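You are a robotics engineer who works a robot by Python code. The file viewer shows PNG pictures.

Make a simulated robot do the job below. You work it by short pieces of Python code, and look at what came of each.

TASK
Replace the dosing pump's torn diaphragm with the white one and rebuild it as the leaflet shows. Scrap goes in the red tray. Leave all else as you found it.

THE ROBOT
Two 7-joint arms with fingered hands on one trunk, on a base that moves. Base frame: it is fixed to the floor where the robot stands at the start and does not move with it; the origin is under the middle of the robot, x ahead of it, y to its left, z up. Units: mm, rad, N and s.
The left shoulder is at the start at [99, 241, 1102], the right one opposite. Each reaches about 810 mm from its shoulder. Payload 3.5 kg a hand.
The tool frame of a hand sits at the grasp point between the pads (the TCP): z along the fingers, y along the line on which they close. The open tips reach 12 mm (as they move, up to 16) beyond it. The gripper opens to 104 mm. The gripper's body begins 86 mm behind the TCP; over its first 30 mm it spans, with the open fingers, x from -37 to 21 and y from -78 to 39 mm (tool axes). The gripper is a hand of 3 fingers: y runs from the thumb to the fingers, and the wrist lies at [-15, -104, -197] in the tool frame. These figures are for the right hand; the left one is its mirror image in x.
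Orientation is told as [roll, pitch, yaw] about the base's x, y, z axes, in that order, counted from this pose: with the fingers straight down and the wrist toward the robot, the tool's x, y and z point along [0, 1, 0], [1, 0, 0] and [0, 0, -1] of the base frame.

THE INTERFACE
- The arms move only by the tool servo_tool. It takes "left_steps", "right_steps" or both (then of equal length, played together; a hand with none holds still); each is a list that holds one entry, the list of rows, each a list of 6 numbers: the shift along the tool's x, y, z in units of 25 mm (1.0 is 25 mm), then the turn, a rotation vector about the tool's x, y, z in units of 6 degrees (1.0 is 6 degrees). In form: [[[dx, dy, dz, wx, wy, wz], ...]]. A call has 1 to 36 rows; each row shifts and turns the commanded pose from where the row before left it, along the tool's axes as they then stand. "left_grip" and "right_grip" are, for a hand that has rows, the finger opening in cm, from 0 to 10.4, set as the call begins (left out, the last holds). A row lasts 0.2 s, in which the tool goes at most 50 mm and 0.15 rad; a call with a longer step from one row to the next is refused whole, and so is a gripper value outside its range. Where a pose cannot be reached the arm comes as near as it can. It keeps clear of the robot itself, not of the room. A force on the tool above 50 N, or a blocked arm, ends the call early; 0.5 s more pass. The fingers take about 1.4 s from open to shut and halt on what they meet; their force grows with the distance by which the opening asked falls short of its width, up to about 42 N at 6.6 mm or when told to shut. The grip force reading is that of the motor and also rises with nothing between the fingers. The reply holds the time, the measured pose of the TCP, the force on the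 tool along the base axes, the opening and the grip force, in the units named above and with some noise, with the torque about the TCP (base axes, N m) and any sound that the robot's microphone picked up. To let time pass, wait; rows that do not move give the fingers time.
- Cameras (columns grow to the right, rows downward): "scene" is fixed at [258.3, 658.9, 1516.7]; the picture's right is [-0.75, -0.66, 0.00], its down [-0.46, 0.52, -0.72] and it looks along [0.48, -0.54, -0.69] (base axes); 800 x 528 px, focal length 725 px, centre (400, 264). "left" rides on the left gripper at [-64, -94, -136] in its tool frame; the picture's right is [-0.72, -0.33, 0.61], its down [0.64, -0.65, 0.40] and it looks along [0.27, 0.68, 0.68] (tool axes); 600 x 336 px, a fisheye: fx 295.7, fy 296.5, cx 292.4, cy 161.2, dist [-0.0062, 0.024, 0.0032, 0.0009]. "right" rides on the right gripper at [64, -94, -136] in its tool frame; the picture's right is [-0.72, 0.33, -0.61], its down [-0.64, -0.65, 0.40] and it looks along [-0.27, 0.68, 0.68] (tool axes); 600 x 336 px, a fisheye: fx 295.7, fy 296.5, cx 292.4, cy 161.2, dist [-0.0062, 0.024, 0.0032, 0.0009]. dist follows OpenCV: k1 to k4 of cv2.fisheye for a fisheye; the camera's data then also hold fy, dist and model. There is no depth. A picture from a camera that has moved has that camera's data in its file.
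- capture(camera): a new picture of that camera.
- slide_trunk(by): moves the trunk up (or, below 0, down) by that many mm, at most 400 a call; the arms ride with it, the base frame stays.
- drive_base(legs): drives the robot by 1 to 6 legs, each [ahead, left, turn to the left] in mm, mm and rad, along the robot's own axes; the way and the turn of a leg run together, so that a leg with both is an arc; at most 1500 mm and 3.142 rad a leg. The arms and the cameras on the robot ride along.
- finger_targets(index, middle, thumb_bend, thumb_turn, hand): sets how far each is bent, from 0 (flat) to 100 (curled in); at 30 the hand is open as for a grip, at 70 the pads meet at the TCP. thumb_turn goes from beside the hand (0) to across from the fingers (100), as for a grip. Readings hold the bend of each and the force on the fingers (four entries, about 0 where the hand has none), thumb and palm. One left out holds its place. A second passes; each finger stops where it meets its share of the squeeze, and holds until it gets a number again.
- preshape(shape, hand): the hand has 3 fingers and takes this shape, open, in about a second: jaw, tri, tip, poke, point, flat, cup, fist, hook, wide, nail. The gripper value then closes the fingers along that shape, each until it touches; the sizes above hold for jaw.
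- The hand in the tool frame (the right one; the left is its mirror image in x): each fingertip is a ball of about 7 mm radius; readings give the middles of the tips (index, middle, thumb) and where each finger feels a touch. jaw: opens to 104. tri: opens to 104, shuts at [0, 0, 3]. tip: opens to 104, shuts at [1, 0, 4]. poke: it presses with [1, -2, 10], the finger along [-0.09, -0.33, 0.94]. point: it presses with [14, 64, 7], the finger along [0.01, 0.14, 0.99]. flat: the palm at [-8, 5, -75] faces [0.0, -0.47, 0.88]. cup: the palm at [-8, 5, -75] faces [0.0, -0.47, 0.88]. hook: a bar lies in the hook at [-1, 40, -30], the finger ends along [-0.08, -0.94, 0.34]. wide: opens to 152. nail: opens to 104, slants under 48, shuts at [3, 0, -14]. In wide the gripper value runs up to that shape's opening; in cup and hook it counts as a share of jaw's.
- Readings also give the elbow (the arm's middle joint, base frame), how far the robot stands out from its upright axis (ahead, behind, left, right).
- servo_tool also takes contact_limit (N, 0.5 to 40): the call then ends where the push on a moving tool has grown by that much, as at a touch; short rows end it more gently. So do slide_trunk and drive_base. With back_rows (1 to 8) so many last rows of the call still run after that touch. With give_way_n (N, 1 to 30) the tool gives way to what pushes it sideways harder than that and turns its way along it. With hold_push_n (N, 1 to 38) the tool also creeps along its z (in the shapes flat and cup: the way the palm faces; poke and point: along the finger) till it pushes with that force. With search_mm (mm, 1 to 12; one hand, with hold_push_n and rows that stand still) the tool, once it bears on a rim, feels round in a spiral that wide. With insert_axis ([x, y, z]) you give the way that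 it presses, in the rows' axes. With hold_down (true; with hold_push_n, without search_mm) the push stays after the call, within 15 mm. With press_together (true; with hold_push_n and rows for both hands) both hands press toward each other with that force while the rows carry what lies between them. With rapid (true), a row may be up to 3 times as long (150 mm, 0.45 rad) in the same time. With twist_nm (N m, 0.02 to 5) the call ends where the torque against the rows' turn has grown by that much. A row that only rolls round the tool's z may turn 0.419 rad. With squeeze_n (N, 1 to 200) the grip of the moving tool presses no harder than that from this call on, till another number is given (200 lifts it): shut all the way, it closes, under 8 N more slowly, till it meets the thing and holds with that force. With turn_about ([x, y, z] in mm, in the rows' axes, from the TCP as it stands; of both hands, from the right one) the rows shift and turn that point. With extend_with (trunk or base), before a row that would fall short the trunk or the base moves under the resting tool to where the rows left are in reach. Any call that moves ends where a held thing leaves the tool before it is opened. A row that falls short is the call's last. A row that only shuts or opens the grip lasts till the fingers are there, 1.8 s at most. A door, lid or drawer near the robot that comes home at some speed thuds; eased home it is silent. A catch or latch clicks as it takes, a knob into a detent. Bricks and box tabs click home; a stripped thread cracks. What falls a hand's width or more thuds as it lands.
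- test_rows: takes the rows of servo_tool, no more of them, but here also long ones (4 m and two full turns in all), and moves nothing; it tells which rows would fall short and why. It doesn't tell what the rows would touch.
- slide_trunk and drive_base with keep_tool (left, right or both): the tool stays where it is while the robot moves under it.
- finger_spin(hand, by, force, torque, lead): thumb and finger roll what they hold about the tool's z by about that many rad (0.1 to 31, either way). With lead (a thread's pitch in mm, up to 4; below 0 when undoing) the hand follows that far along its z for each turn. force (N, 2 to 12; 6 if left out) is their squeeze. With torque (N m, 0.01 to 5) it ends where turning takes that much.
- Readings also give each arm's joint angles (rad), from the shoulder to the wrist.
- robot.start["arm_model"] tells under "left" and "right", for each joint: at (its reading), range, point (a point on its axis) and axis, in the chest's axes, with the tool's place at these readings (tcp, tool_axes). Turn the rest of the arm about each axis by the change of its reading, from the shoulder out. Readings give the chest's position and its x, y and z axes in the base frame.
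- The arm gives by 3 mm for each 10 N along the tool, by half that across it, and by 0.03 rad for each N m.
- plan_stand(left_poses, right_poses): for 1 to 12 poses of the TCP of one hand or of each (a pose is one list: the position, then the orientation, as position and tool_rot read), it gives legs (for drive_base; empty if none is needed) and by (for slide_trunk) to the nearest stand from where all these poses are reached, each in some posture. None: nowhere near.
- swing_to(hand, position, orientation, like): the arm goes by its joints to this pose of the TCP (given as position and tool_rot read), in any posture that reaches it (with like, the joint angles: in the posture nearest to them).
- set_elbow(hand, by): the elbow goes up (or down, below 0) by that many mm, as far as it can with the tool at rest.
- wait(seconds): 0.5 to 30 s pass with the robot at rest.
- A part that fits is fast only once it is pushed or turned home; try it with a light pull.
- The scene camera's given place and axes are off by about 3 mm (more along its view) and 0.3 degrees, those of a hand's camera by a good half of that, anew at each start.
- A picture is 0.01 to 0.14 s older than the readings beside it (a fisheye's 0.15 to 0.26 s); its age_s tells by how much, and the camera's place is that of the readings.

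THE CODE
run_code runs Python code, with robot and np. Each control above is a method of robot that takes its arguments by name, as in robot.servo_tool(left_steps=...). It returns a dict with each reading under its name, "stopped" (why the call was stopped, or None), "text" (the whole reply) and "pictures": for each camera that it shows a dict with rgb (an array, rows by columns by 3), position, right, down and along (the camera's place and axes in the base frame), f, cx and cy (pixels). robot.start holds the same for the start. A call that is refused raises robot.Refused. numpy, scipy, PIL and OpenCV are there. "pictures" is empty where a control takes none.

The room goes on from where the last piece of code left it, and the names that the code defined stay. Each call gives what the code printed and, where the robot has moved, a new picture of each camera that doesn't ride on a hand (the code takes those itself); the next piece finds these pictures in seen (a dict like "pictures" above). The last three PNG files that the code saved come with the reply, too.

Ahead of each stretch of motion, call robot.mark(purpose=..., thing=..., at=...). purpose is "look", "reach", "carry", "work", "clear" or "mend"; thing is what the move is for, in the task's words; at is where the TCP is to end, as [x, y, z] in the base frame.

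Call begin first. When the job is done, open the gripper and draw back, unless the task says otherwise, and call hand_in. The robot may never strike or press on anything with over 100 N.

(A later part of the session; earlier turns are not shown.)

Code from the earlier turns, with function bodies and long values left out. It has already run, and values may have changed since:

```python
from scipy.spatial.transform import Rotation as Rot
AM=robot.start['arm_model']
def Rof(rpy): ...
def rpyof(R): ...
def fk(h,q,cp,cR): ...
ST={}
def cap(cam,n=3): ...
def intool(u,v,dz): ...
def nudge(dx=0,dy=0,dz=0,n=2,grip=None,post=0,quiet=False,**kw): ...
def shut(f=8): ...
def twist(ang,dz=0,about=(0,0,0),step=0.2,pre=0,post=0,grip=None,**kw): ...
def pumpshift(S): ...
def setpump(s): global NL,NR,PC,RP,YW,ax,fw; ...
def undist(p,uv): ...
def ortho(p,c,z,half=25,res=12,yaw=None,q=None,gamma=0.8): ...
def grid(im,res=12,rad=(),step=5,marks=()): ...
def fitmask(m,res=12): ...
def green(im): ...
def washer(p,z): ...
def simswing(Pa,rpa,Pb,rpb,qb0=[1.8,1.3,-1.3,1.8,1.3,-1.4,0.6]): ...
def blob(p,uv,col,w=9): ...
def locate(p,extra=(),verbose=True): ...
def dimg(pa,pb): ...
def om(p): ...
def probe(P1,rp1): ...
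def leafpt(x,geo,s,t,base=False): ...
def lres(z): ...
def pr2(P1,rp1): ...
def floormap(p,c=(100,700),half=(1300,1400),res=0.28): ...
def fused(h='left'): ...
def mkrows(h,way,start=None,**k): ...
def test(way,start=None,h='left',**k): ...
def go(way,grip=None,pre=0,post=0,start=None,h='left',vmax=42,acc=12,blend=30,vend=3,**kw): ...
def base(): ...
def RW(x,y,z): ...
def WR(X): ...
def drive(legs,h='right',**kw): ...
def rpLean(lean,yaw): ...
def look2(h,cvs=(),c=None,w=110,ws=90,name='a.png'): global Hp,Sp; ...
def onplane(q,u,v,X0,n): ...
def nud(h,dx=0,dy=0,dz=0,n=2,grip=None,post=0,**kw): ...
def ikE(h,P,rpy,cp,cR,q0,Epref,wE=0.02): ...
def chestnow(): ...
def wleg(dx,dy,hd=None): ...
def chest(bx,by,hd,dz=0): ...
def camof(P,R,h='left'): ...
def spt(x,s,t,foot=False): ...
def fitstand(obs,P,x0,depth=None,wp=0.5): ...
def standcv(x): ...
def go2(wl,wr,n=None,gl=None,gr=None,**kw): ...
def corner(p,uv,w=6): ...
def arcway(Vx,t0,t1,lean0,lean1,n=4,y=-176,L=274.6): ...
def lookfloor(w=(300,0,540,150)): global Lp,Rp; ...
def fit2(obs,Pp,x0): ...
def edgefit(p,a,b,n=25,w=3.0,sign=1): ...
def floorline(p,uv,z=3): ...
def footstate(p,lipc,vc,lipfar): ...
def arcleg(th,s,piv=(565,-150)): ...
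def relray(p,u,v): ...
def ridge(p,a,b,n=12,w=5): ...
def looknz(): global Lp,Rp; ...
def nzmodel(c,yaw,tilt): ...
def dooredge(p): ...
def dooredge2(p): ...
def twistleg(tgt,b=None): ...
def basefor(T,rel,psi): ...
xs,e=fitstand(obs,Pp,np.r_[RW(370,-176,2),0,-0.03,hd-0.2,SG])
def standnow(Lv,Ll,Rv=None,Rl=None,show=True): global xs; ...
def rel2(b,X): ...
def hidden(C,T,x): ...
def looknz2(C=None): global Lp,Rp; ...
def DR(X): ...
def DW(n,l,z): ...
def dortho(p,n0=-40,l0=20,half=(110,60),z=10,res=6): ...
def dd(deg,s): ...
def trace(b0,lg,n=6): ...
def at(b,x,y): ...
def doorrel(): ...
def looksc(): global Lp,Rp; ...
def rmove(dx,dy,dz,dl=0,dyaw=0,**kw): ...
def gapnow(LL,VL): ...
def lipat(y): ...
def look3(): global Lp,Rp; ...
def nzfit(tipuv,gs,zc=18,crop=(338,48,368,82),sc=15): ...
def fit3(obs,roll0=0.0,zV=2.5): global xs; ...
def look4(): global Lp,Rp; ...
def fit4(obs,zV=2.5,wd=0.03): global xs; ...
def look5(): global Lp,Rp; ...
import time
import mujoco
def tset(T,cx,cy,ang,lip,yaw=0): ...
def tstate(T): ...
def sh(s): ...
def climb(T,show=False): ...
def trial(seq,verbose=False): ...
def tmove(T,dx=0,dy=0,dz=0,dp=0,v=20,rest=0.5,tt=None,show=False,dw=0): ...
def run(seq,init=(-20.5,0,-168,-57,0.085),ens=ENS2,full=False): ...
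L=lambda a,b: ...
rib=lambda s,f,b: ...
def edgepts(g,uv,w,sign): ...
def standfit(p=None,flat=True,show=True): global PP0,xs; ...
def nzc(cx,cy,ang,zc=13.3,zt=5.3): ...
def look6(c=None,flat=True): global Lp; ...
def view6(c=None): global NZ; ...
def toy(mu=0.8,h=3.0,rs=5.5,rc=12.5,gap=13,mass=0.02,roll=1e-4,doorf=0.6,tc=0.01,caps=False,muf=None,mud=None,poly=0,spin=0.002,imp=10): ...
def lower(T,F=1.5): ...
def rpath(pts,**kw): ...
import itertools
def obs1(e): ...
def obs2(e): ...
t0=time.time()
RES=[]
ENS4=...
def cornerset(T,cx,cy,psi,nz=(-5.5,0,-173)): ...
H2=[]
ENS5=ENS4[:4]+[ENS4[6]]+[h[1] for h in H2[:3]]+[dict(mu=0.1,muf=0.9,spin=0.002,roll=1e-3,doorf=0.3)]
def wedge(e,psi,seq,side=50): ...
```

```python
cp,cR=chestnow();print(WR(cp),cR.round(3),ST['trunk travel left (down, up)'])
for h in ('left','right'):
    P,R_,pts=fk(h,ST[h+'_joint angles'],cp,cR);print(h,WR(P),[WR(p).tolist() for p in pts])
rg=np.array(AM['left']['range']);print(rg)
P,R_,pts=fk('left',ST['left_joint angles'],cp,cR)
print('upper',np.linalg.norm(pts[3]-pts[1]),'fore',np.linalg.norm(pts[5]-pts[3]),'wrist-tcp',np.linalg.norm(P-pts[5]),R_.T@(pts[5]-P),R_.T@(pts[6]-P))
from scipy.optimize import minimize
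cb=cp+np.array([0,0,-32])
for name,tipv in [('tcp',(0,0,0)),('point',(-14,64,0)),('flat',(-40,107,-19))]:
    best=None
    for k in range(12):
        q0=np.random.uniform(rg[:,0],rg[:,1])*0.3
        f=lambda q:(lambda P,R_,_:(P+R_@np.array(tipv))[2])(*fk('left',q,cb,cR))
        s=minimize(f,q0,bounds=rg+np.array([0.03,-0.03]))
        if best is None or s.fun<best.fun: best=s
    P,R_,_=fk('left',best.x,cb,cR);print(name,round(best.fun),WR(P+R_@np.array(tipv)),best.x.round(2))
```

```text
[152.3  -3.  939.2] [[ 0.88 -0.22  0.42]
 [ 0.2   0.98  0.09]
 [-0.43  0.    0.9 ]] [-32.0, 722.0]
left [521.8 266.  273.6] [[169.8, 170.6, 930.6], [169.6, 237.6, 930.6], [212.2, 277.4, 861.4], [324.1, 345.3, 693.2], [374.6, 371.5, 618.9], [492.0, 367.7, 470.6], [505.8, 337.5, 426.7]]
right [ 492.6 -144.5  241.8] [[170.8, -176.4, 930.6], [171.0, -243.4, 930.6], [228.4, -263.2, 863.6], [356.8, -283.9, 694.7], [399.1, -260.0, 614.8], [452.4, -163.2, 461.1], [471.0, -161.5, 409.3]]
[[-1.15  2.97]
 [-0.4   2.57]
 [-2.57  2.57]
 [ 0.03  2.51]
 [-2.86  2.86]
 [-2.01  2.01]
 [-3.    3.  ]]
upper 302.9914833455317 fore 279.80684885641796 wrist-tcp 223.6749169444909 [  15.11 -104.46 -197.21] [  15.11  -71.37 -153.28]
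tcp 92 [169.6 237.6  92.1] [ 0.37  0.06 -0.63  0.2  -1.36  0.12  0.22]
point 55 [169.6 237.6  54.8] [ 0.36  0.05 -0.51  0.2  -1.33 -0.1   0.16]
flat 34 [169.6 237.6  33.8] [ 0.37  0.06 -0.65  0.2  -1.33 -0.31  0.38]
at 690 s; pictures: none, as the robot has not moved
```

```python
def obs3(e):
    T=toy(**e);tset(T,-13,0,-97,-22.5)
    s=tmove(T,8,0,v=10,rest=0.1);straight=s['cap'][2]>14.6 and s['door']<2
    T=toy(**e);tset(T,-13,0,-97,-22.5);s=tmove(T,17,90,v=30,rest=0.1);up=s['cap'][2]>14.6 and s['door']<8
    if not up: return straight,up,None
    a0=s['ang'];s=tmove(T,0,-30,v=25,rest=0.1);return straight,up,(a0,s['ang'])
def obs4(e):
    best=-180
    for a0 in (-150,):
        T=toy(**e);tset(T,-26,0,a0,-55,0.09);s=tmove(T,30,-40,v=25,rest=0.1);best=max(best,(s['ang']+360)%360-360)
    return best
rng=np.random.default_rng(1);POST=[]
def sample():
    lu=lambda a,b:float(np.exp(rng.uniform(np.log(a),np.log(b))))
    mu=lu(0.08,0.7);muf=mu if rng.random()<0.4 else float(rng.uniform(mu,1));return dict(mu=round(mu,2),muf=round(muf,2),mud=round(mu if rng.random()<0.3 else muf,2),spin=round(lu(2e-4,0.03),4),roll=round(lu(2e-5,4e-3),5),poly=int(rng.choice([0,0,12,16])),h=float(rng.choice([2,2.5,3,4])),doorf=round(lu(0.15,1),2),mass=round(lu(0.008,0.03),3),rs=float(rng.choice([4.5,5,5.5])),caps=bool(rng.random()<0.25),imp=int(rng.choice([1,10,10])))
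def batch(sec):
    t0=time.time();n=0
    while time.time()-t0<sec:
        e=sample();n+=1;a=obs1(e);c=((a[0]+3)/3)**2+((a[1]+173)/5)**2
        if c>5: continue
        b=obs2(e);c+=((b[0]-5)/4)**2+((b[1]+172)/6)**2
        if c>7: continue
        POST.append((c,e,obs3(e),obs4(e)))
    return n
print(batch(100),len(POST))
for c,e,o3,o4 in sorted(POST,key=lambda x:-x[3])[:40]: print(round(c,1),list(e.values()),o3,o4)
```

```text
232 69
3.5 [0.11, 0.38, 0.38, 0.0017, 0.00144, 12, 2.0, 0.3, 0.014, 5.5, False, 10] (np.True_, np.True_, (-61, -35)) -90
2.5 [0.1, 0.4, 0.4, 0.0009, 0.00346, 0, 2.5, 0.82, 0.023, 5.5, False, 10] (np.True_, np.True_, (-61, -21)) -92
2.0 [0.1, 0.75, 0.75, 0.0002, 0.00365, 16, 2.5, 0.61, 0.027, 5.0, False, 10] (np.False_, np.True_, (-61, -12)) -93
4.4 [0.1, 0.41, 0.1, 0.0004, 0.00143, 16, 3.0, 0.23, 0.02, 4.5, False, 1] (np.True_, np.True_, (-59, -10)) -94
5.0 [0.09, 0.96, 0.96, 0.0003, 0.0017, 12, 3.0, 0.95, 0.008, 4.5, False, 10] (np.True_, np.False_, None) -95
3.3 [0.13, 0.13, 0.13, 0.0011, 0.00291, 12, 3.0, 0.83, 0.027, 5.5, False, 10] (np.True_, np.True_, (-58, -51)) -95
4.7 [0.12, 0.96, 0.96, 0.0025, 0.00024, 12, 4.0, 0.15, 0.03, 4.5, False, 10] (np.False_, np.False_, None) -97
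5.9 [0.12, 0.27, 0.27, 0.0036, 4e-05, 12, 2.0, 0.47, 0.008, 5.5, False, 1] (np.True_, np.True_, (-61, -60)) -103
0.7 [0.31, 0.41, 0.41, 0.0121, 6e-05, 0, 4.0, 0.95, 0.02, 5.0, False, 10] (np.True_, np.True_, (-72, -72)) -111
2.0 [0.23, 0.3, 0.3, 0.0095, 0.00392, 0, 3.0, 0.17, 0.021, 4.5, True, 10] (np.True_, np.True_, (-60, -59)) -116
5.2 [0.3, 0.47, 0.47, 0.0198, 0.00015, 12, 4.0, 0.82, 0.009, 4.5, True, 1] (np.False_, np.True_, (-89, -89)) -118
6.9 [0.11, 0.11, 0.11, 0.0045, 0.0001, 16, 4.0, 0.91, 0.016, 5.5, False, 10] (np.True_, np.True_, (-55, -55)) -126
1.5 [0.12, 0.2, 0.2, 0.0102, 2e-05, 0, 4.0, 0.71, 0.008, 4.5, True, 10] (np.True_, np.True_, (-52, -49)) -128
1.7 [0.13, 0.22, 0.13, 0.0065, 0.00159, 0, 3.0, 0.45, 0.023, 4.5, False, 10] (np.True_, np.True_, (-60, -59)) -129
4.7 [0.38, 0.48, 0.48, 0.0214, 0.00247, 0, 4.0, 0.26, 0.028, 5.0, False, 1] (np.False_, np.False_, None) -131
0.8 [0.29, 0.29, 0.29, 0.02, 0.0016, 0, 4.0, 0.53, 0.011, 5.5, True, 10] (np.True_, np.True_, (-69, -69)) -134
6.8 [0.11, 0.11, 0.11, 0.0033, 0.00046, 12, 2.0, 0.19, 0.011, 4.5, False, 1] (np.True_, np.True_, (-62, -61)) -134
4.3 [0.16, 0.16, 0.16, 0.0087, 0.00043, 16, 3.0, 0.78, 0.013, 5.0, True, 10] (np.True_, np.True_, (-55, -53)) -135
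0.7 [0.3, 0.39, 0.39, 0.0227, 0.00334, 12, 4.0, 0.16, 0.024, 5.5, False, 10] (np.False_, np.False_, None) -137
1.5 [0.1, 0.27, 0.1, 0.0129, 0.00325, 0, 3.0, 0.17, 0.01, 5.0, True, 1] (np.True_, np.True_, (-85, -85)) -138
3.0 [0.19, 0.19, 0.19, 0.0155, 0.00012, 16, 3.0, 0.4, 0.03, 5.0, False, 1] (np.True_, np.True_, (-71, -71)) -141
1.4 [0.13, 0.21, 0.21, 0.0105, 0.00397, 0, 2.5, 0.26, 0.017, 5.0, True, 10] (np.True_, np.True_, (-85, -85)) -142
0.8 [0.35, 0.35, 0.35, 0.0261, 0.00169, 12, 2.0, 0.37, 0.017, 5.0, False, 10] (np.True_, np.True_, (-85, -85)) -142
3.0 [0.21, 0.21, 0.21, 0.0219, 0.00156, 12, 4.0, 0.9, 0.027, 5.5, False, 10] (np.False_, np.True_, (-75, -75)) -142
2.1 [0.29, 0.29, 0.29, 0.0239, 0.00065, 12, 2.5, 0.4, 0.022, 5.0, False, 10] (np.True_, np.True_, (-86, -88)) -143
4.3 [0.13, 0.31, 0.31, 0.0112, 0.00064, 16, 3.0, 0.24, 0.009, 5.5, True, 1] (np.True_, np.True_, (-56, -56)) -143
3.1 [0.2, 0.25, 0.25, 0.0217, 6e-05, 16, 2.0, 0.33, 0.016, 5.0, False, 10] (np.True_, np.True_, (-76, -77)) -143
0.7 [0.17, 0.17, 0.17, 0.0077, 0.00215, 0, 3.0, 0.46, 0.03, 5.0, False, 10] (np.True_, np.True_, (-62, -60)) -143
4.5 [0.12, 0.12, 0.12, 0.0132, 6e-05, 16, 3.0, 0.41, 0.014, 4.5, False, 10] (np.True_, np.True_, (-62, -60)) -144
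5.0 [0.37, 0.37, 0.37, 0.0122, 0.0028, 0, 2.0, 0.71, 0.022, 5.5, False, 1] (np.True_, np.True_, (-80, -80)) -144
0.8 [0.15, 0.33, 0.33, 0.003, 0.00017, 0, 2.5, 0.95, 0.01, 5.5, True, 10] (np.True_, np.True_, (-53, -42)) -145
1.6 [0.15, 0.15, 0.15, 0.0068, 0.00194, 0, 2.0, 0.77, 0.014, 4.5, False, 1] (np.True_, np.True_, (-64, -63)) -145
0.9 [0.27, 0.29, 0.29, 0.0249, 0.00035, 0, 4.0, 0.57, 0.016, 5.5, False, 10] (np.True_, np.True_, (-72, -72)) -145
5.1 [0.18, 0.53, 0.53, 0.0236, 3e-05, 16, 3.0, 0.61, 0.01, 4.5, True, 10] (np.True_, np.True_, (-88, -88)) -145
1.0 [0.26, 0.26, 0.26, 0.0123, 0.00074, 0, 3.0, 0.55, 0.013, 5.5, False, 10] (np.True_, np.True_, (-73, -73)) -146
5.1 [0.1, 0.1, 0.1, 0.0076, 0.00199, 12, 2.0, 0.55, 0.014, 5.0, False, 10] (np.True_, np.True_, (-83, -83)) -147
5.6 [0.09, 0.09, 0.09, 0.021, 3e-05, 16, 3.0, 0.49, 0.011, 5.0, False, 10] (np.True_, np.True_, (-70, -70)) -148
5.0 [0.13, 0.47, 0.47, 0.0046, 0.00079, 12, 3.0, 0.27, 0.013, 5.5, True, 10] (np.True_, np.True_, (-67, -64)) -150
1.2 [0.09, 0.13, 0.13, 0.0117, 0.00267, 0, 3.0, 0.2, 0.014, 4.5, False, 10] (np.True_, np.True_, (-65, -63)) -150
5.9 [0.12, 0.12, 0.12, 0.0213, 5e-05, 12, 2.5, 0.33, 0.024, 5.5, False, 10] (np.True_, np.True_, (-88, -88)) -150
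at 690 s; pictures: none, as the robot has not moved
```

```python
def sample():
    lu=lambda a,b:float(np.exp(rng.uniform(np.log(a),np.log(b))))
    mu=lu(0.06,0.3);muf=float(rng.uniform(0.3,1));return dict(mu=round(mu,2),muf=round(muf,2),mud=round(muf,2),spin=round(lu(2e-4,0.006),4),roll=round(lu(1e-4,4e-3),5),poly=int(rng.choice([0,0,12,16])),h=float(rng.choice([2,2.5,3,3,4])),doorf=round(lu(0.15,1),2),mass=round(lu(0.01,0.03),3),rs=float(rng.choice([4.5,5,5.5])),caps=bool(rng.random()<0.25),imp=int(rng.choice([1,10,10])))
print(batch(150),len(POST))
GOOD=[p for p in POST if p[3]>-112 and p[2][1] and p[2][2][1]-p[2][2][0]>15]
for c,e,o3,o4 in GOOD: print(round(c,1),list(e.values()),[bool(o3[0]),o3[2]],o4)
```

```text
346 205
4.4 [0.1, 0.41, 0.1, 0.0004, 0.00143, 16, 3.0, 0.23, 0.02, 4.5, False, 1] [True, (-59, -10)] -94
3.5 [0.11, 0.38, 0.38, 0.0017, 0.00144, 12, 2.0, 0.3, 0.014, 5.5, False, 10] [True, (-61, -35)] -90
2.0 [0.1, 0.75, 0.75, 0.0002, 0.00365, 16, 2.5, 0.61, 0.027, 5.0, False, 10] [False, (-61, -12)] -93
2.5 [0.1, 0.4, 0.4, 0.0009, 0.00346, 0, 2.5, 0.82, 0.023, 5.5, False, 10] [True, (-61, -21)] -92
5.7 [0.07, 0.75, 0.75, 0.0005, 0.0013, 12, 2.0, 0.29, 0.021, 5.5, True, 10] [True, (-55, -2)] -96
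4.5 [0.12, 0.96, 0.96, 0.0002, 0.00054, 12, 3.0, 0.37, 0.026, 5.5, False, 10] [True, (-71, -34)] -92
4.0 [0.08, 0.63, 0.63, 0.001, 0.0002, 16, 3.0, 0.78, 0.023, 5.5, False, 10] [True, (-58, -24)] -97
2.2 [0.12, 0.52, 0.52, 0.0018, 0.00318, 0, 4.0, 0.31, 0.011, 5.0, False, 10] [True, (-55, -25)] -95
5.2 [0.07, 0.66, 0.66, 0.0009, 0.00064, 12, 3.0, 0.47, 0.011, 5.5, False, 1] [True, (-59, -28)] -93
6.7 [0.08, 0.91, 0.91, 0.0011, 0.00033, 16, 2.0, 0.15, 0.013, 5.5, True, 1] [True, (-55, -19)] -92
3.7 [0.17, 0.36, 0.36, 0.0012, 0.00163, 0, 3.0, 0.6, 0.021, 4.5, False, 1] [True, (-60, -21)] -94
3.0 [0.07, 0.49, 0.49, 0.0006, 0.00263, 0, 2.5, 0.55, 0.025, 4.5, False, 1] [True, (-62, -25)] -93
6.6 [0.06, 0.94, 0.94, 0.0003, 0.00077, 12, 3.0, 0.72, 0.017, 4.5, False, 1] [True, (-76, -54)] -94
2.8 [0.09, 0.47, 0.47, 0.002, 0.0021, 16, 2.5, 0.27, 0.01, 5.0, False, 1] [False, (-60, -44)] -92
4.9 [0.15, 0.77, 0.77, 0.0023, 0.00015, 12, 3.0, 0.74, 0.013, 4.5, False, 10] [True, (-59, -30)] -96
2.9 [0.08, 0.39, 0.39, 0.0003, 0.00294, 0, 2.5, 0.44, 0.012, 5.0, False, 10] [True, (-61, -14)] -92
4.8 [0.11, 0.99, 0.99, 0.0003, 0.00019, 16, 3.0, 0.19, 0.02, 5.0, False, 10] [True, (-59, -8)] -97
2.5 [0.1, 0.83, 0.83, 0.001, 0.00399, 0, 3.0, 0.18, 0.01, 5.0, False, 10] [True, (-59, -24)] -93
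5.9 [0.09, 0.77, 0.77, 0.0005, 0.0004, 16, 2.5, 0.66, 0.022, 4.5, False, 10] [True, (-61, -17)] -93
3.0 [0.17, 0.78, 0.78, 0.0034, 0.00148, 0, 3.0, 0.31, 0.012, 4.5, False, 10] [True, (-60, -40)] -107
2.2 [0.13, 0.48, 0.48, 0.0003, 0.00214, 0, 3.0, 0.6, 0.025, 5.5, False, 1] [True, (-59, -6)] -92
3.3 [0.1, 0.31, 0.31, 0.0005, 0.00128, 12, 3.0, 0.16, 0.014, 5.0, False, 10] [False, (-75, -49)] -92
6.1 [0.16, 0.98, 0.98, 0.0006, 0.00014, 16, 3.0, 0.51, 0.018, 4.5, False, 10] [True, (-59, -10)] -108
4.5 [0.09, 0.47, 0.47, 0.0002, 0.0014, 0, 4.0, 0.15, 0.014, 4.5, False, 10] [True, (-56, -5)] -96
3.6 [0.07, 0.47, 0.47, 0.0004, 0.00011, 12, 2.0, 0.19, 0.017, 4.5, False, 10] [True, (-62, -20)] -95
3.8 [0.12, 0.39, 0.39, 0.0013, 0.00253, 12, 2.0, 0.32, 0.012, 5.5, False, 10] [True, (-61, -26)] -90
5.6 [0.08, 0.64, 0.64, 0.0005, 0.00034, 16, 2.5, 0.47, 0.015, 4.5, False, 10] [True, (-61, -18)] -93
2.8 [0.13, 0.34, 0.34, 0.0004, 0.0025, 0, 4.0, 0.74, 0.012, 4.5, False, 10] [True, (-56, -2)] -96
4.5 [0.07, 0.72, 0.72, 0.001, 0.00039, 12, 3.0, 0.87, 0.026, 5.0, False, 10] [True, (-58, -30)] -94
6.1 [0.11, 0.82, 0.82, 0.0009, 0.00053, 12, 3.0, 0.98, 0.013, 5.5, False, 1] [True, (-57, -13)] -93
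5.5 [0.12, 0.84, 0.84, 0.0008, 0.00037, 12, 3.0, 0.44, 0.025, 4.5, False, 10] [True, (-59, -14)] -95
3.6 [0.07, 0.68, 0.68, 0.0007, 0.00058, 16, 3.0, 0.15, 0.02, 5.5, False, 10] [True, (-58, -21)] -92
5.0 [0.07, 0.9, 0.9, 0.0002, 0.00014, 16, 2.0, 0.17, 0.014, 4.5, False, 10] [True, (-62, -17)] -101
5.4 [0.07, 0.72, 0.72, 0.0004, 0.00068, 12, 3.0, 0.32, 0.024, 5.5, False, 1] [True, (-60, -15)] -93
4.6 [0.08, 0.66, 0.66, 0.0003, 0.00133, 12, 2.5, 0.37, 0.016, 5.0, False, 10] [True, (-60, -12)] -95
4.2 [0.11, 0.78, 0.78, 0.0013, 0.002, 12, 2.5, 0.77, 0.014, 4.5, False, 10] [True, (-60, -27)] -93
3.3 [0.07, 0.78, 0.78, 0.0005, 0.00251, 0, 4.0, 0.35, 0.015, 5.0, False, 10] [True, (-55, -19)] -95
3.7 [0.1, 0.39, 0.39, 0.0006, 0.00031, 16, 4.0, 0.53, 0.022, 5.5, False, 10] [True, (-56, -30)] -98
0.9 [0.1, 0.42, 0.42, 0.0002, 0.0011, 16, 3.0, 0.23, 0.015, 5.0, False, 10] [True, (-59, -6)] -93
5.0 [0.11, 0.74, 0.74, 0.0002, 0.00013, 16, 2.0, 0.17, 0.017, 5.5, True, 10] [True, (-55, 9)] -92
2.8 [0.09, 0.89, 0.89, 0.0017, 0.00175, 16, 3.0, 0.53, 0.014, 4.5, False, 10] [True, (-59, -39)] -93
6.4 [0.07, 0.74, 0.74, 0.0005, 0.00017, 16, 2.5, 0.49, 0.014, 5.0, False, 1] [True, (-60, -18)] -99
3.1 [0.07, 0.43, 0.43, 0.0007, 0.00078, 0, 3.0, 0.39, 0.029, 5.5, False, 10] [True, (-59, -23)] -105
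1.3 [0.16, 0.35, 0.35, 0.0021, 0.00235, 16, 2.5, 0.28, 0.014, 5.5, False, 10] [True, (-60, -39)] -92
2.6 [0.09, 0.98, 0.98, 0.0017, 0.0011, 0, 3.0, 0.67, 0.011, 5.0, False, 10] [True, (-59, -42)] -106
6.3 [0.12, 0.7, 0.7, 0.0007, 0.00068, 12, 3.0, 0.58, 0.029, 5.5, False, 1] [True, (-63, -19)] -93
2.0 [0.1, 0.58, 0.58, 0.0012, 0.00185, 0, 2.5, 0.16, 0.021, 5.5, False, 1] [True, (-61, -27)] -92
4.6 [0.11, 0.66, 0.66, 0.0024, 0.00023, 16, 3.0, 0.23, 0.026, 5.0, False, 10] [True, (-59, -41)] -101
2.1 [0.15, 0.46, 0.46, 0.0007, 0.00199, 0, 3.0, 0.2, 0.012, 4.5, False, 10] [True, (-60, -11)] -94
3.4 [0.07, 0.3, 0.3, 0.0009, 0.00015, 16, 2.5, 0.27, 0.016, 4.5, False, 10] [True, (-61, -31)] -93
5.0 [0.09, 0.76, 0.76, 0.0003, 0.00036, 16, 2.0, 0.16, 0.025, 4.5, False, 10] [True, (-63, -17)] -92
5.6 [0.15, 0.94, 0.94, 0.0011, 0.00056, 12, 3.0, 0.78, 0.011, 5.0, False, 10] [False, (-58, -13)] -94
at 690 s; pictures: none, as the robot has not moved
```

```python
G=[p[1] for p in sorted(GOOD,key=lambda p:p[0])[:14]]+[ENS4[1],ENS4[4]]
def crun(e,cx,cy,psi,seq):
    T=toy(**e);cornerset(T,cx,cy,psi);o=[]
    for a in seq:
        s=tmove(T,*a,rest=0.1);o.append('%4d (%5.1f,%5.1f) d%2d'%(s['ang'],*s['cap'][:2],s['door']))
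    return ' | '.join(o)
print('corner on tip')
for e in G: print('   ',crun(e,-26,7,0.15,[(0,-12),(3,-10),(0,-20),(5,-15),(7,-10)]))
print('wedge')
for e in G: print('   ',crun(e,-27,-34,0.35,[(6,0),(6,0),(6,0),(6,0)]))
```

```text
corner on tip
    -162 ( -8.7, -2.6) d 0 | -142 (-11.7, -6.2) d 0 | -100 (-13.8, -8.1) d 0 |  -94 (-13.9, -8.2) d 0 |  -83 (-13.1,-10.1) d 0
    -162 ( -8.7, -2.5) d 0 | -144 (-11.4, -6.4) d 0 | -116 (-13.4,-10.1) d 0 | -115 (-13.4,-10.1) d 0 | -114 (-13.3,-10.9) d 0
    -161 ( -8.7, -2.2) d 0 | -141 (-11.7, -5.5) d 0 | -113 (-13.4, -6.7) d 0 | -109 (-13.5, -6.7) d 0 | -103 (-13.2, -8.1) d 0
    -161 ( -8.8, -2.1) d 0 | -141 (-11.8, -5.0) d 0 | -100 (-13.9, -6.9) d 0 |  -95 (-13.8, -6.9) d 0 |  -87 (-12.5, -7.1) d 0
    -162 ( -8.6, -2.5) d 0 | -142 (-11.7, -5.8) d 0 | -102 (-13.2, -8.1) d 0 |  -96 (-13.1, -8.1) d 0 |  -85 (-12.9, -9.6) d 0
    -161 ( -8.9, -2.7) d 0 | -138 (-12.0, -6.9) d 0 | -101 (-13.2,-10.9) d 0 |  -94 (-12.9,-10.9) d 0 |  -82 (-13.0,-13.4) d 0
    -161 ( -8.8, -2.4) d 0 | -139 (-11.9, -5.7) d 0 | -100 (-13.3, -7.1) d 0 |  -95 (-13.1, -7.1) d 0 |  -84 (-12.9, -8.5) d 0
    -161 ( -8.7, -2.3) d 0 | -140 (-11.8, -5.1) d 0 | -101 (-13.4, -6.4) d 0 |  -96 (-13.4, -6.4) d 0 |  -85 (-12.8, -7.1) d 0
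    -161 ( -8.8, -2.2) d 0 | -140 (-11.9, -5.5) d 0 | -124 (-13.0, -6.1) d 0 | -123 (-13.1, -6.1) d 0 | -130 (-12.7, -4.8) d 0
    -161 ( -8.8, -2.2) d 0 | -141 (-11.7, -5.8) d 0 | -130 (-12.7, -7.2) d 0 | -129 (-12.7, -7.2) d 0 | -137 (-12.1, -6.3) d 0
    -162 ( -8.7, -2.4) d 0 | -144 (-11.5, -6.1) d 0 | -120 (-13.3, -9.0) d 0 | -120 (-13.3, -9.0) d 0 | -135 (-12.3, -6.8) d 0
    -162 ( -8.7, -2.8) d 0 | -139 (-11.9, -6.8) d 0 | -101 (-13.3, -8.9) d 0 |  -95 (-13.3, -8.9) d 0 |  -84 (-12.9,-10.9) d 0
    -162 ( -8.7, -2.4) d 0 | -143 (-11.6, -6.2) d 0 | -131 (-12.7, -8.3) d 0 | -131 (-12.7, -8.4) d 0 | -137 (-12.1, -7.8) d 0
    -162 ( -8.6, -2.4) d 0 | -141 (-11.7, -5.1) d 0 | -101 (-13.4, -6.2) d 0 |  -96 (-13.4, -6.2) d 0 |  -86 (-12.8, -6.8) d 0
    -170 ( -7.0, -6.7) d 0 | -166 ( -7.9,-15.0) d 0 | -159 ( -9.2,-32.0) d 0 | -152 (-10.2,-44.8) d 0 | -152 ( -9.4,-50.1) d 1
     173 ( -6.6,-14.4) d 0 |  154 (-11.3,-35.3) d 0 |  137 (-21.0,-57.6) d 0 |  133 (-25.4,-62.2) d 0 |  126 (-26.0,-68.9) d 0
wedge
    -179 ( -5.3,  1.5) d 0 |  180 ( -5.4,  2.4) d 0 |  180 ( -5.4,  2.4) d 0 |  180 ( -5.4,  2.4) d 0
    -179 ( -5.2,  0.8) d 0 | -179 ( -5.3,  2.9) d 1 | -179 ( -5.3,  2.9) d 1 | -179 ( -5.3,  2.9) d 1
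     179 ( -5.3,  0.8) d 0 |  180 ( -4.8,  1.0) d 0 | -180 ( -4.8,  1.0) d 0 |  180 ( -4.8,  1.0) d 0
     177 ( -5.8,  0.2) d 0 | -176 ( -5.5,  0.5) d 0 | -176 ( -5.8,  0.5) d 0 | -176 ( -5.8,  0.5) d 0
    -179 ( -5.2,  0.7) d 0 |  180 ( -5.2,  1.7) d 4 |  180 ( -5.2,  1.7) d10 |  180 ( -5.2,  1.7) d13
     180 ( -5.0,  0.6) d 0 |  179 (  1.0,  1.2) d 7 |  168 (  3.5,  1.9) d19 |  168 (  3.5,  1.8) d25
     178 ( -5.3,  0.4) d 0 |  179 ( -5.3,  1.0) d 0 |  179 ( -5.3,  1.0) d 0 |  179 ( -5.2,  0.9) d 0
     180 ( -5.2,  0.5) d 0 |  179 ( -5.2,  1.6) d 0 |  179 ( -5.3,  1.6) d 0 |  179 ( -5.3,  1.6) d 0
     178 ( -5.4,  0.5) d 0 | -178 ( -5.3,  0.6) d 0 | -178 ( -5.5,  0.6) d 0 | -178 ( -5.7,  0.6) d 0
    -179 ( -5.2,  0.8) d 0 |  180 ( -4.9,  1.0) d 0 |  180 ( -4.9,  1.0) d 0 |  180 ( -4.9,  1.0) d 0
    -178 ( -5.4,  1.2) d 0 | -180 ( -5.5,  2.3) d 0 | -180 ( -5.5,  2.3) d 0 | -180 ( -5.5,  2.3) d 0
     180 ( -5.1,  0.6) d 0 |  178 (  0.4,  1.9) d 7 |  158 (  2.3,  2.9) d15 |  141 (  2.7,  2.9) d16
    -180 ( -5.6,  1.9) d 0 | -180 ( -5.5,  2.4) d 0 | -180 ( -5.5,  2.3) d 0 | -180 ( -5.5,  2.3) d 0
     179 ( -5.4,  0.3) d 0 |  179 ( -5.1,  1.3) d 0 |  179 ( -5.1,  1.3) d 0 |  179 ( -5.1,  1.3) d 0
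    -174 ( -5.0,  0.0) d 1 | -177 (  1.4,  0.2) d 8 | -176 (  7.2,  1.0) d15 | -179 ( 12.6,  1.6) d17
    -179 ( -5.0,  0.4) d 0 |  180 (  0.8,  1.0) d 7 | -179 (  6.7,  1.6) d17 | -178 ( 12.6,  2.4) d19
at 690 s; pictures: none, as the robot has not moved
```

```python
def rway(pts):
    Pr,rr=fused('right');hd=base()[2];w=[]
    for p_ in pts:
        dx,dy,dz,dl=p_[:4];dyw=p_[4] if len(p_)>4 else 0
        d=np.array([np.cos(hd)*dx-np.sin(hd)*dy,np.sin(hd)*dx+np.cos(hd)*dy,dz])
        Rn=Rot.from_euler('z',rr[2]+dyw).as_matrix()@Rot.from_euler('y',dl).as_matrix()@Rot.from_euler('z',-rr[2]).as_matrix()@Rof(rr);w.append((Pr+d,rpyof(Rn)))
    return w,(Pr,rr)
def rtest(pts,**k):
    w,s=rway(pts);rows=mkrows('right',w,s,**dict(dict(vmax=15,acc=5,vend=2,blend=10),**k));print(len(rows),robot.test_rows(right_steps=[rows])['text'][:500])
for dl in (0.05,0.15,0.25):
    rtest([(-14,35,0,dl*0.2,0.025),(-33,90,-7.5,dl*0.5,0.06),(-65,181,-8,dl,0.125)])
print('corner .3')
for e in G: print('   ',crun(e,-24,7,0.3,[(0,-12),(2,-10),(0,-20),(-3,-20),(0,-10)]))
```

```text
16 right hand would fall short: row 15 (row 15: joint 5 at its end (1 is at the shoulder); short by 8.0 mm and 0.0 rad; no clear posture reaches the last pose from here; it does with the base 71.0 mm ahead and 71.0 to the left; with extend_with the robot looks for a place from which the rows are in reach)
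right fingertips at the last pose, as now bent (base frame): [[681.0, 1024.0, 231.0], [689.0, 1011.0, 230.0], [674.0, 1012.0, 233.0]]
16 right hand would fall short: row 12, 13, 14, 15 (row 12: the arm is stretched; short by 8.0 mm and 0.0 rad; no clear posture reaches the last pose from here; it does with the base 141.0 mm ahead and 141.0 to the left; with extend_with the robot looks for a place from which the rows are in reach)
right fingertips at the last pose, as now bent (base frame): [[681.0, 1024.0, 231.0], [689.0, 1010.0, 231.0], [674.0, 1012.0, 234.0]]
16 right hand would fall short: row 10, 11, 12, 13, 14, 15 (row 10: the arm is stretched; short by 6.0 mm and 0.0 rad; no clear posture reaches the last pose from here; it does with the base 141.0 mm ahead and 141.0 to the left; with extend_with the robot looks for a place from which the rows are in reach)
right fingertips at the last pose, as now bent (base frame): [[681.0, 1024.0, 232.0], [689.0, 1010.0, 231.0], [675.0, 1012.0, 236.0]]
corner .3
    -159 ( -9.3, -3.3) d 0 | -139 (-12.0, -6.5) d 0 |  -98 (-13.9, -8.4) d 0 |  -98 (-13.9, -8.4) d 0 |  -98 (-13.9, -8.4) d 0
    -158 ( -9.3, -3.2) d 0 | -141 (-11.9, -6.6) d 0 | -109 (-13.4,-10.6) d 0 | -105 (-13.8,-11.8) d 0 | -105 (-13.8,-11.8) d 0
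    -158 ( -9.3, -2.9) d 0 | -139 (-11.9, -5.9) d 0 |  -99 (-13.1, -8.5) d 0 |  -99 (-13.1, -8.5) d 0 |  -99 (-13.1, -8.5) d 0
    -158 ( -9.4, -2.8) d 0 | -139 (-12.0, -5.7) d 0 |  -99 (-13.3, -7.2) d 0 |  -99 (-13.3, -7.2) d 0 |  -99 (-13.3, -7.2) d 0
    -159 ( -9.2, -3.1) d 0 | -139 (-11.9, -6.2) d 0 | -100 (-13.1, -8.4) d 0 | -100 (-13.1, -8.4) d 0 | -100 (-13.1, -8.4) d 0
    -158 ( -9.4, -3.2) d 0 | -136 (-12.3, -6.9) d 0 |  -99 (-13.1,-10.8) d 0 |  -99 (-13.1,-10.8) d 0 |  -99 (-13.1,-10.8) d 0
    -158 ( -9.4, -3.1) d 0 | -137 (-12.1, -6.1) d 0 |  -98 (-13.2, -7.4) d 0 |  -98 (-13.2, -7.4) d 0 |  -98 (-13.2, -7.4) d 0
    -158 ( -9.3, -3.0) d 0 | -137 (-12.1, -5.4) d 0 |  -98 (-13.4, -6.6) d 0 |  -98 (-13.4, -6.6) d 0 |  -98 (-13.4, -6.6) d 0
    -158 ( -9.4, -2.8) d 0 | -137 (-12.1, -5.9) d 0 |  -99 (-13.3, -7.5) d 0 |  -99 (-13.3, -7.5) d 0 |  -99 (-13.3, -7.5) d 0
    -158 ( -9.4, -2.7) d 0 | -139 (-12.0, -6.2) d 0 | -119 (-13.2, -8.7) d 0 | -115 (-13.4,-10.3) d 0 | -115 (-13.4,-10.3) d 0
    -159 ( -9.2, -3.2) d 0 | -142 (-11.7, -6.9) d 0 | -111 (-13.4, -9.0) d 0 | -108 (-13.9,-10.3) d 0 | -108 (-13.9,-10.3) d 0
    -159 ( -9.2, -3.2) d 0 | -137 (-12.2, -6.8) d 0 |  -99 (-13.2, -8.6) d 0 |  -99 (-13.2, -8.6) d 0 |  -99 (-13.2, -8.6) d 0
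    -159 ( -9.3, -3.0) d 0 | -140 (-11.9, -6.4) d 0 | -119 (-13.4, -9.5) d 0 | -115 (-13.5,-11.1) d 0 | -115 (-13.5,-11.2) d 0
    -159 ( -9.2, -3.0) d 0 | -138 (-12.0, -5.4) d 0 |  -99 (-13.4, -6.2) d 0 |  -99 (-13.4, -6.2) d 0 |  -99 (-13.4, -6.2) d 0
    -168 ( -7.4, -7.7) d 0 | -162 ( -8.5,-15.8) d 0 | -152 (-10.3,-31.1) d 0 | -145 (-11.2,-47.6) d 0 | -141 (-11.6,-55.8) d 0
     173 ( -6.4,-15.6) d 0 |  178 ( -5.3,-23.3) d 0 |  179 ( -5.0,-29.1) d 0 |  178 ( -5.3,-31.5) d 0 |  178 ( -6.8,-32.4) d 0
at 690 s; pictures: scene
```

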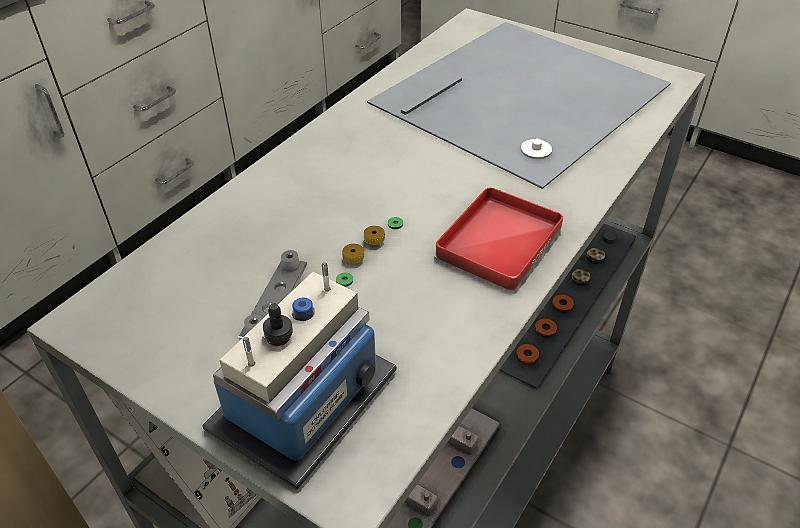

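```python
cp,cR=chestnow();b0=base().copy();hd=b0[2];Pl,rl=fused('left')
def chk(bx,by,bh,dz,poses):
    Rz=Rot.from_euler('z',bh).as_matrix();o=np.array([b0[0],b0[1],0]);c2=RW(bx,by,0)+Rz@(cp-o)+[0,0,dz];R2=Rz@cR
    q,err,mg,E=ikE('left',Pl,rl,c2,R2,ST['left_joint angles'],np.array(ST['left_elbow']),0.005);print('base',bx,by,bh,dz,'left err %.1f'%err,q.round(2),'elbow',WR(E))
    q0=ST['right_joint angles']
    for x,y,ln,yw in poses:
        q,err,mg,E=ikE('right',RW(x,y,233.5),rpLean(ln,hd+yw),c2,R2,q0,np.array(ST['right_elbow']),0.002);print('    ',(x,y,ln,yw),'err %.1f'%err,q.round(2))
PS=[(428,36,0.4,0.22),(450,36,0.4,0.22),(455,-10,0.4,0.22),(520,-80,0.25,0.05),(540,-90,0.2,0.05)]
chk(0,90,0,0,PS);chk(0,110,0,0,PS);chk(0,70,0.1,0,PS);chk(0,90,0.05,0,PS)
```

```text
base 0 90 0 0 left err 0.0 [ 0.73  0.17 -0.3   0.7   1.13 -0.81 -1.63] elbow [280.1 371.4 651.9]
     (428, 36, 0.4, 0.22) err 0.0 [ 1.07  0.03 -1.98  0.77 -2.57  0.61 -1.81]
     (450, 36, 0.4, 0.22) err 0.0 [ 1.07 -0.02 -1.95  0.63 -2.46  0.56 -1.96]
     (455, -10, 0.4, 0.22) err 0.0 [ 1.09  0.12 -1.93  0.77 -2.5   0.55 -1.95]
     (520, -80, 0.25, 0.05) err 0.0 [ 1.1   0.2  -1.91  0.66 -2.68  0.4  -1.71]
     (540, -90, 0.2, 0.05) err 0.0 [ 1.09  0.17 -1.9   0.55 -2.72  0.33 -1.69]
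base 0 110 0 0 left err 0.0 [ 0.71  0.04 -0.03  0.72  0.86 -0.88 -1.67] elbow [276.2 360.2 647.3]
     (428, 36, 0.4, 0.22) err 0.0 [ 1.07  0.1  -1.97  0.84 -2.6   0.61 -1.8 ]
     (450, 36, 0.4, 0.22) err 0.0 [ 1.08  0.05 -1.94  0.72 -2.5   0.56 -1.93]
     (455, -10, 0.4, 0.22) err 0.0 [ 1.09  0.18 -1.92  0.82 -2.52  0.54 -1.96]
     (520, -80, 0.25, 0.05) err 0.0 [ 1.09  0.25 -1.85  0.68 -2.69  0.39 -1.75]
     (540, -90, 0.2, 0.05) err 0.0 [ 1.08  0.22 -1.82  0.57 -2.73  0.31 -1.76]
base 0 70 0.1 0 left err 0.0 [ 0.94  0.15 -0.72  0.43  1.53 -0.71 -1.76] elbow [303.1 365.7 675.6]
     (428, 36, 0.4, 0.22) err 0.0 [ 1.06  0.11 -1.96  0.87 -2.65  0.66 -1.67]
     (450, 36, 0.4, 0.22) err 0.0 [ 1.07  0.08 -1.94  0.77 -2.56  0.61 -1.79]
     (455, -10, 0.4, 0.22) err 0.0 [ 1.07  0.22 -1.9   0.88 -2.61  0.59 -1.8 ]
     (520, -80, 0.25, 0.05) err 0.0 [ 1.08  0.32 -1.86  0.81 -2.82  0.48 -1.54]
     (540, -90, 0.2, 0.05) err 0.0 [ 1.17  0.26 -2.17  0.73 -2.86  0.39 -1.21]
base 0 90 0.05 0 left err 0.0 [ 0.8   0.12 -0.33  0.61  1.12 -0.79 -1.67] elbow [285.5 369.3 658. ]
     (428, 36, 0.4, 0.22) err 0.0 [ 1.07  0.11 -1.96  0.86 -2.63  0.64 -1.73]
     (450, 36, 0.4, 0.22) err 0.0 [ 1.07  0.07 -1.94  0.75 -2.53  0.59 -1.86]
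     (455, -10, 0.4, 0.22) err 0.0 [ 1.08  0.2  -1.91  0.85 -2.57  0.57 -1.87]
     (520, -80, 0.25, 0.05) err 0.0 [ 1.08  0.29 -1.85  0.75 -2.77  0.44 -1.64]
     (540, -90, 0.2, 0.05) err 0.0 [ 1.07  0.27 -1.82  0.66 -2.83  0.37 -1.62]
at 690 s; pictures: none, as the robot has not moved
```

```python
robot.mark(purpose='mend',thing='fallen nozzle',at=[float(x) for x in RW(440,42,234)])
r=rpath([(-14,22,0,0.02,0.015),(-33,58,-6.5,0.05,0.045),(-52,97,-7,0.08,0.075)],vmax=12,blend=10,contact_limit=10)
if r['stopped'] is None:
    Lp=cap('left',8);xs[4]=0;xs[5]+=0.06;standfit();view6((589,-153,-175))
```

```text
t 695.0 stop: None | P [715.2, 942.8, 234.2] rot [0.0, 0.376, 0.391] F [0.4, -0.7, -0.4] T [-0.11, 0.12, 0.11] gap 0.0 gf 31.4 
    tips [[4.8, -1.8, 0.9], [-10.3, -0.1, 1.9], [-2.7, -12.9, 4.0]] ff [18.7, 14.9, 0.0, 0.0, 33.2, 0.1]
    > left_mean force: [0.28, -0.33, -0.21]
    > right_mean force: [0.36, -0.47, -1.03]
    > right_touch: [[4.8, -5.8, 0.7], [-11.2, -4.6, 0.9], [-2.2, -9.2, 4.2]]
    > right joints allow a turn about the tool's z of: [0.524, -0.349]
    > stops so far: 1
    rows 12 camP [714.2 941.8 234.3] [0.0013, 0.3777, 0.3886] q [1.08, -0.01, -2.025, 0.714, -2.552, 0.593, -1.747] elbow [655.3, 758.8, 683.8]
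[568.0, 240.0, 430.0, 302.0] [439.4 -47.4 234.3]
stand V [311.8 -85.2   2.5] roll 0.000 pitch -0.011 yaw 0.290 pinch s -2.1 t 263.5 n [40, 20] lip mid [493.7 -30.9   4.5]
crop (327, 45, 367, 89) lip at nozzle (np.float64(530.2), np.float64(4.5))
at 695 s; pictures: scene, a.png
```

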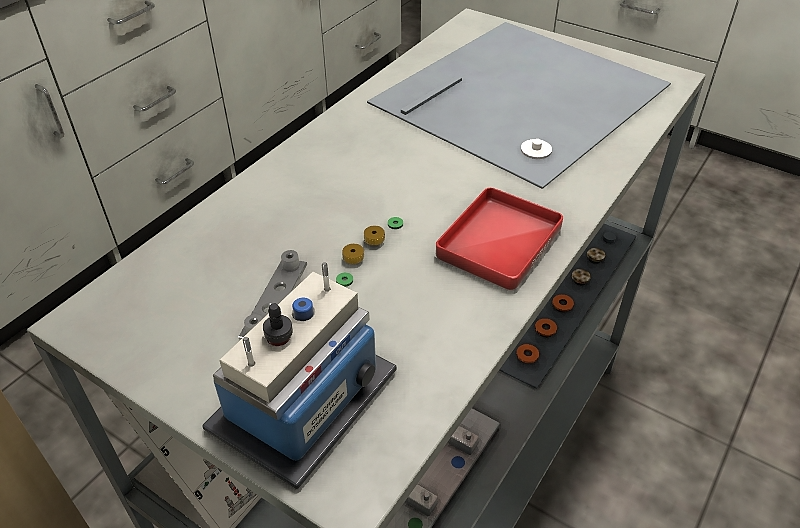

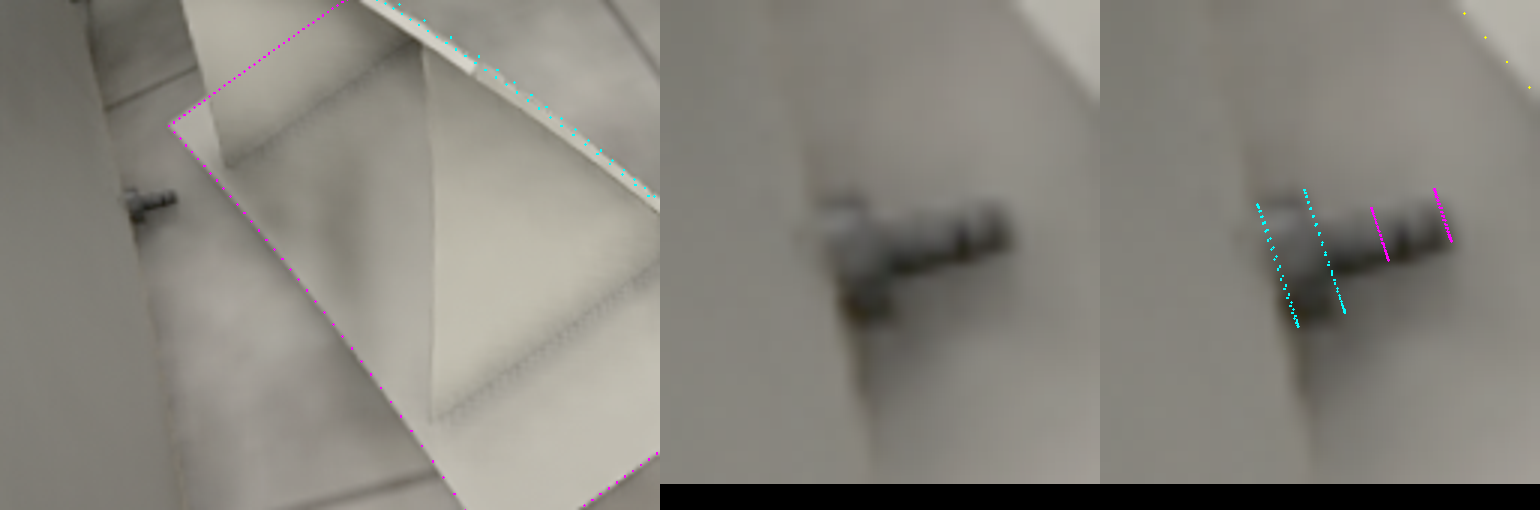

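```python
NZW=RW(589,-152,13)
r=drive([[-4,94,0]],keep_tool='left',contact_limit=12)
print(WR(NZW),WR(fused('left')[0]),WR(fused('right')[0]),r['left_joint angles'],WR(r['left_elbow']))
look6((*WR(NZW)[:2],-178))
```

```text
t 697.7 stop: None | P [691.8, 1034.4, 234.1] rot [0.0, 0.376, 0.392] F [0.1, -0.4, -0.4] T [-0.08, 0.11, 0.08] gap 0.0 gf 31.8 
    tips [[4.8, -1.8, 0.9], [-10.3, -0.1, 1.9], [-1.5, -12.6, 3.6]] ff [18.7, 15.0, 0.0, 0.0, 33.5, 0.1]
    > right_touch: [[5.9, -5.8, 0.6], [-10.4, -4.7, 1.3], [-2.0, -8.9, 5.3]]
    > stops so far: 1
    base [247.3, 982.0, 0.222] stands out [572.0, 240.0, 391.0, 302.0]
[ 596.1 -247.2   13. ] [530.5 171.6 271.9] [444.2 -46.9 233.4] [1.018, 0.391, -1.442, 0.689, 2.244, -0.431, -1.698] [338.3 328.5 687.9]
door [ 6.9 19.7 32.7 45.6 71.5 84.5]
stand V [316.  -84.4   2.4] roll 0.000 pitch -0.007 yaw 0.294 pinch s -2.2 t 263.4 n [40, 20] lip mid [497.7 -29.4   3.8]
crop (327, 45, 367, 89) lip at nozzle (np.float64(558.3), np.float64(3.7))
at 698 s; pictures: scene, a.png
```

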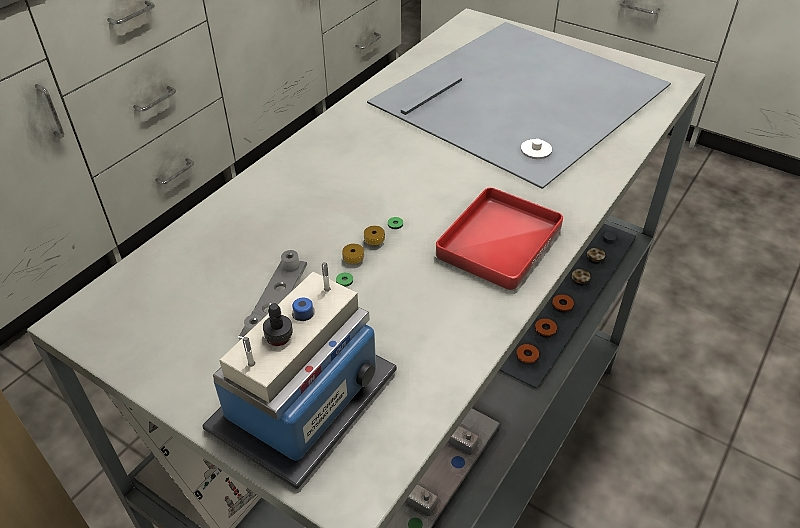

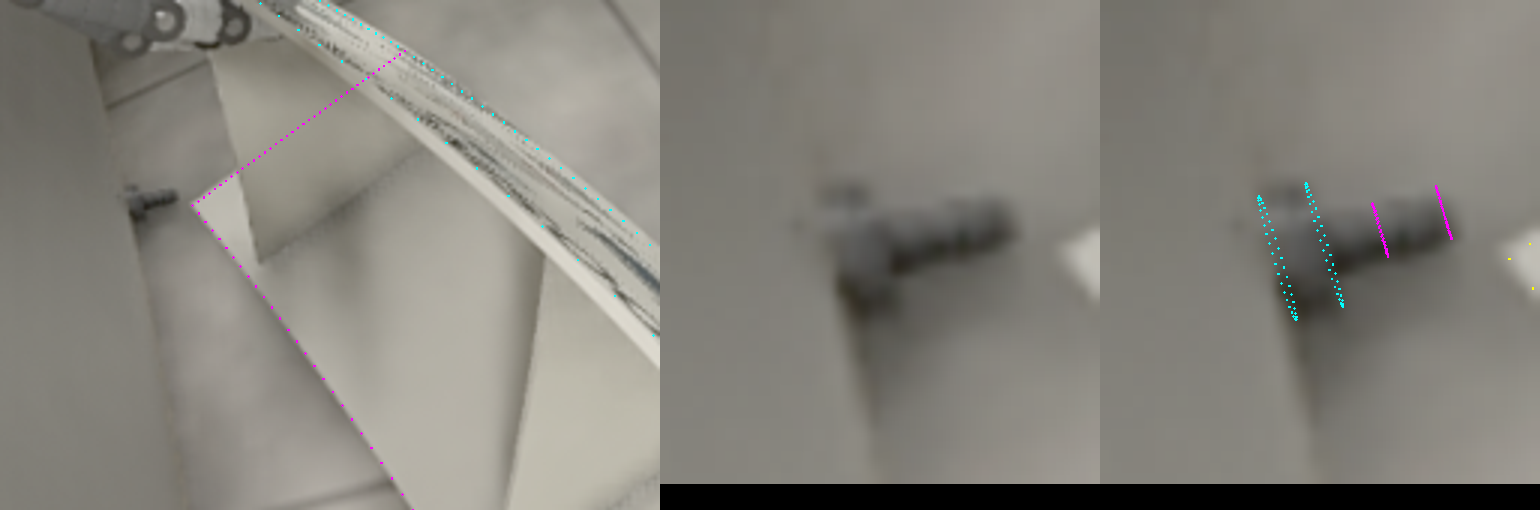

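```python
r=rpath([(20,-3,-0.5,0),(28,-24,-0.5,0)],vmax=6,blend=4,contact_limit=10)
look6((590,-252,-145))
```

```text
t 700.0 stop: None | P [724.4, 1017.1, 232.4] rot [0.003, 0.377, 0.388] F [-0.3, 1.0, -1.2] T [-0.04, 0.12, -0.03] gap 0.0 gf 31.4 
    tips [[5.7, -2.5, 1.9], [-11.0, -0.3, 0.8], [-0.9, -13.0, 4.4]] ff [22.2, 11.6, 0.1, 0.1, 33.3, 0.0]
    > left_mean force: [0.1, 0.04, 0.22]
    > right_mean force: [-0.36, 0.59, -0.49]
    > right_touch: [[4.8, -6.5, 1.6], [-10.7, -4.9, 0.8], [-1.1, -9.1, 5.5]]
    > right joints allow a turn about the tool's z of: [0.349, -0.175]
    > stops so far: 1
    rows 8 camP [ 723.3 1016.3  232.7] [0.0026, 0.3767, 0.387] q [1.08, 0.005, -1.946, 0.616, -2.456, 0.529, -1.932] elbow [630.4, 844.6, 680.8]
[572.0, 240.0, 391.0, 302.0] [472.5 -71.2 232.6]
door [ 6.9 19.8 32.7 45.6 71.4 84.5]
stand V [339.2 -96.2   2.4] roll 0.001 pitch -0.000 yaw 0.198 pinch s -2.7 t 263.4 n [40, 20] lip mid [525.3 -58.8   2.4]
crop (329, 42, 369, 86) lip at nozzle (np.float64(564.1), np.float64(2.2))
at 700 s; pictures: scene, a.png
```

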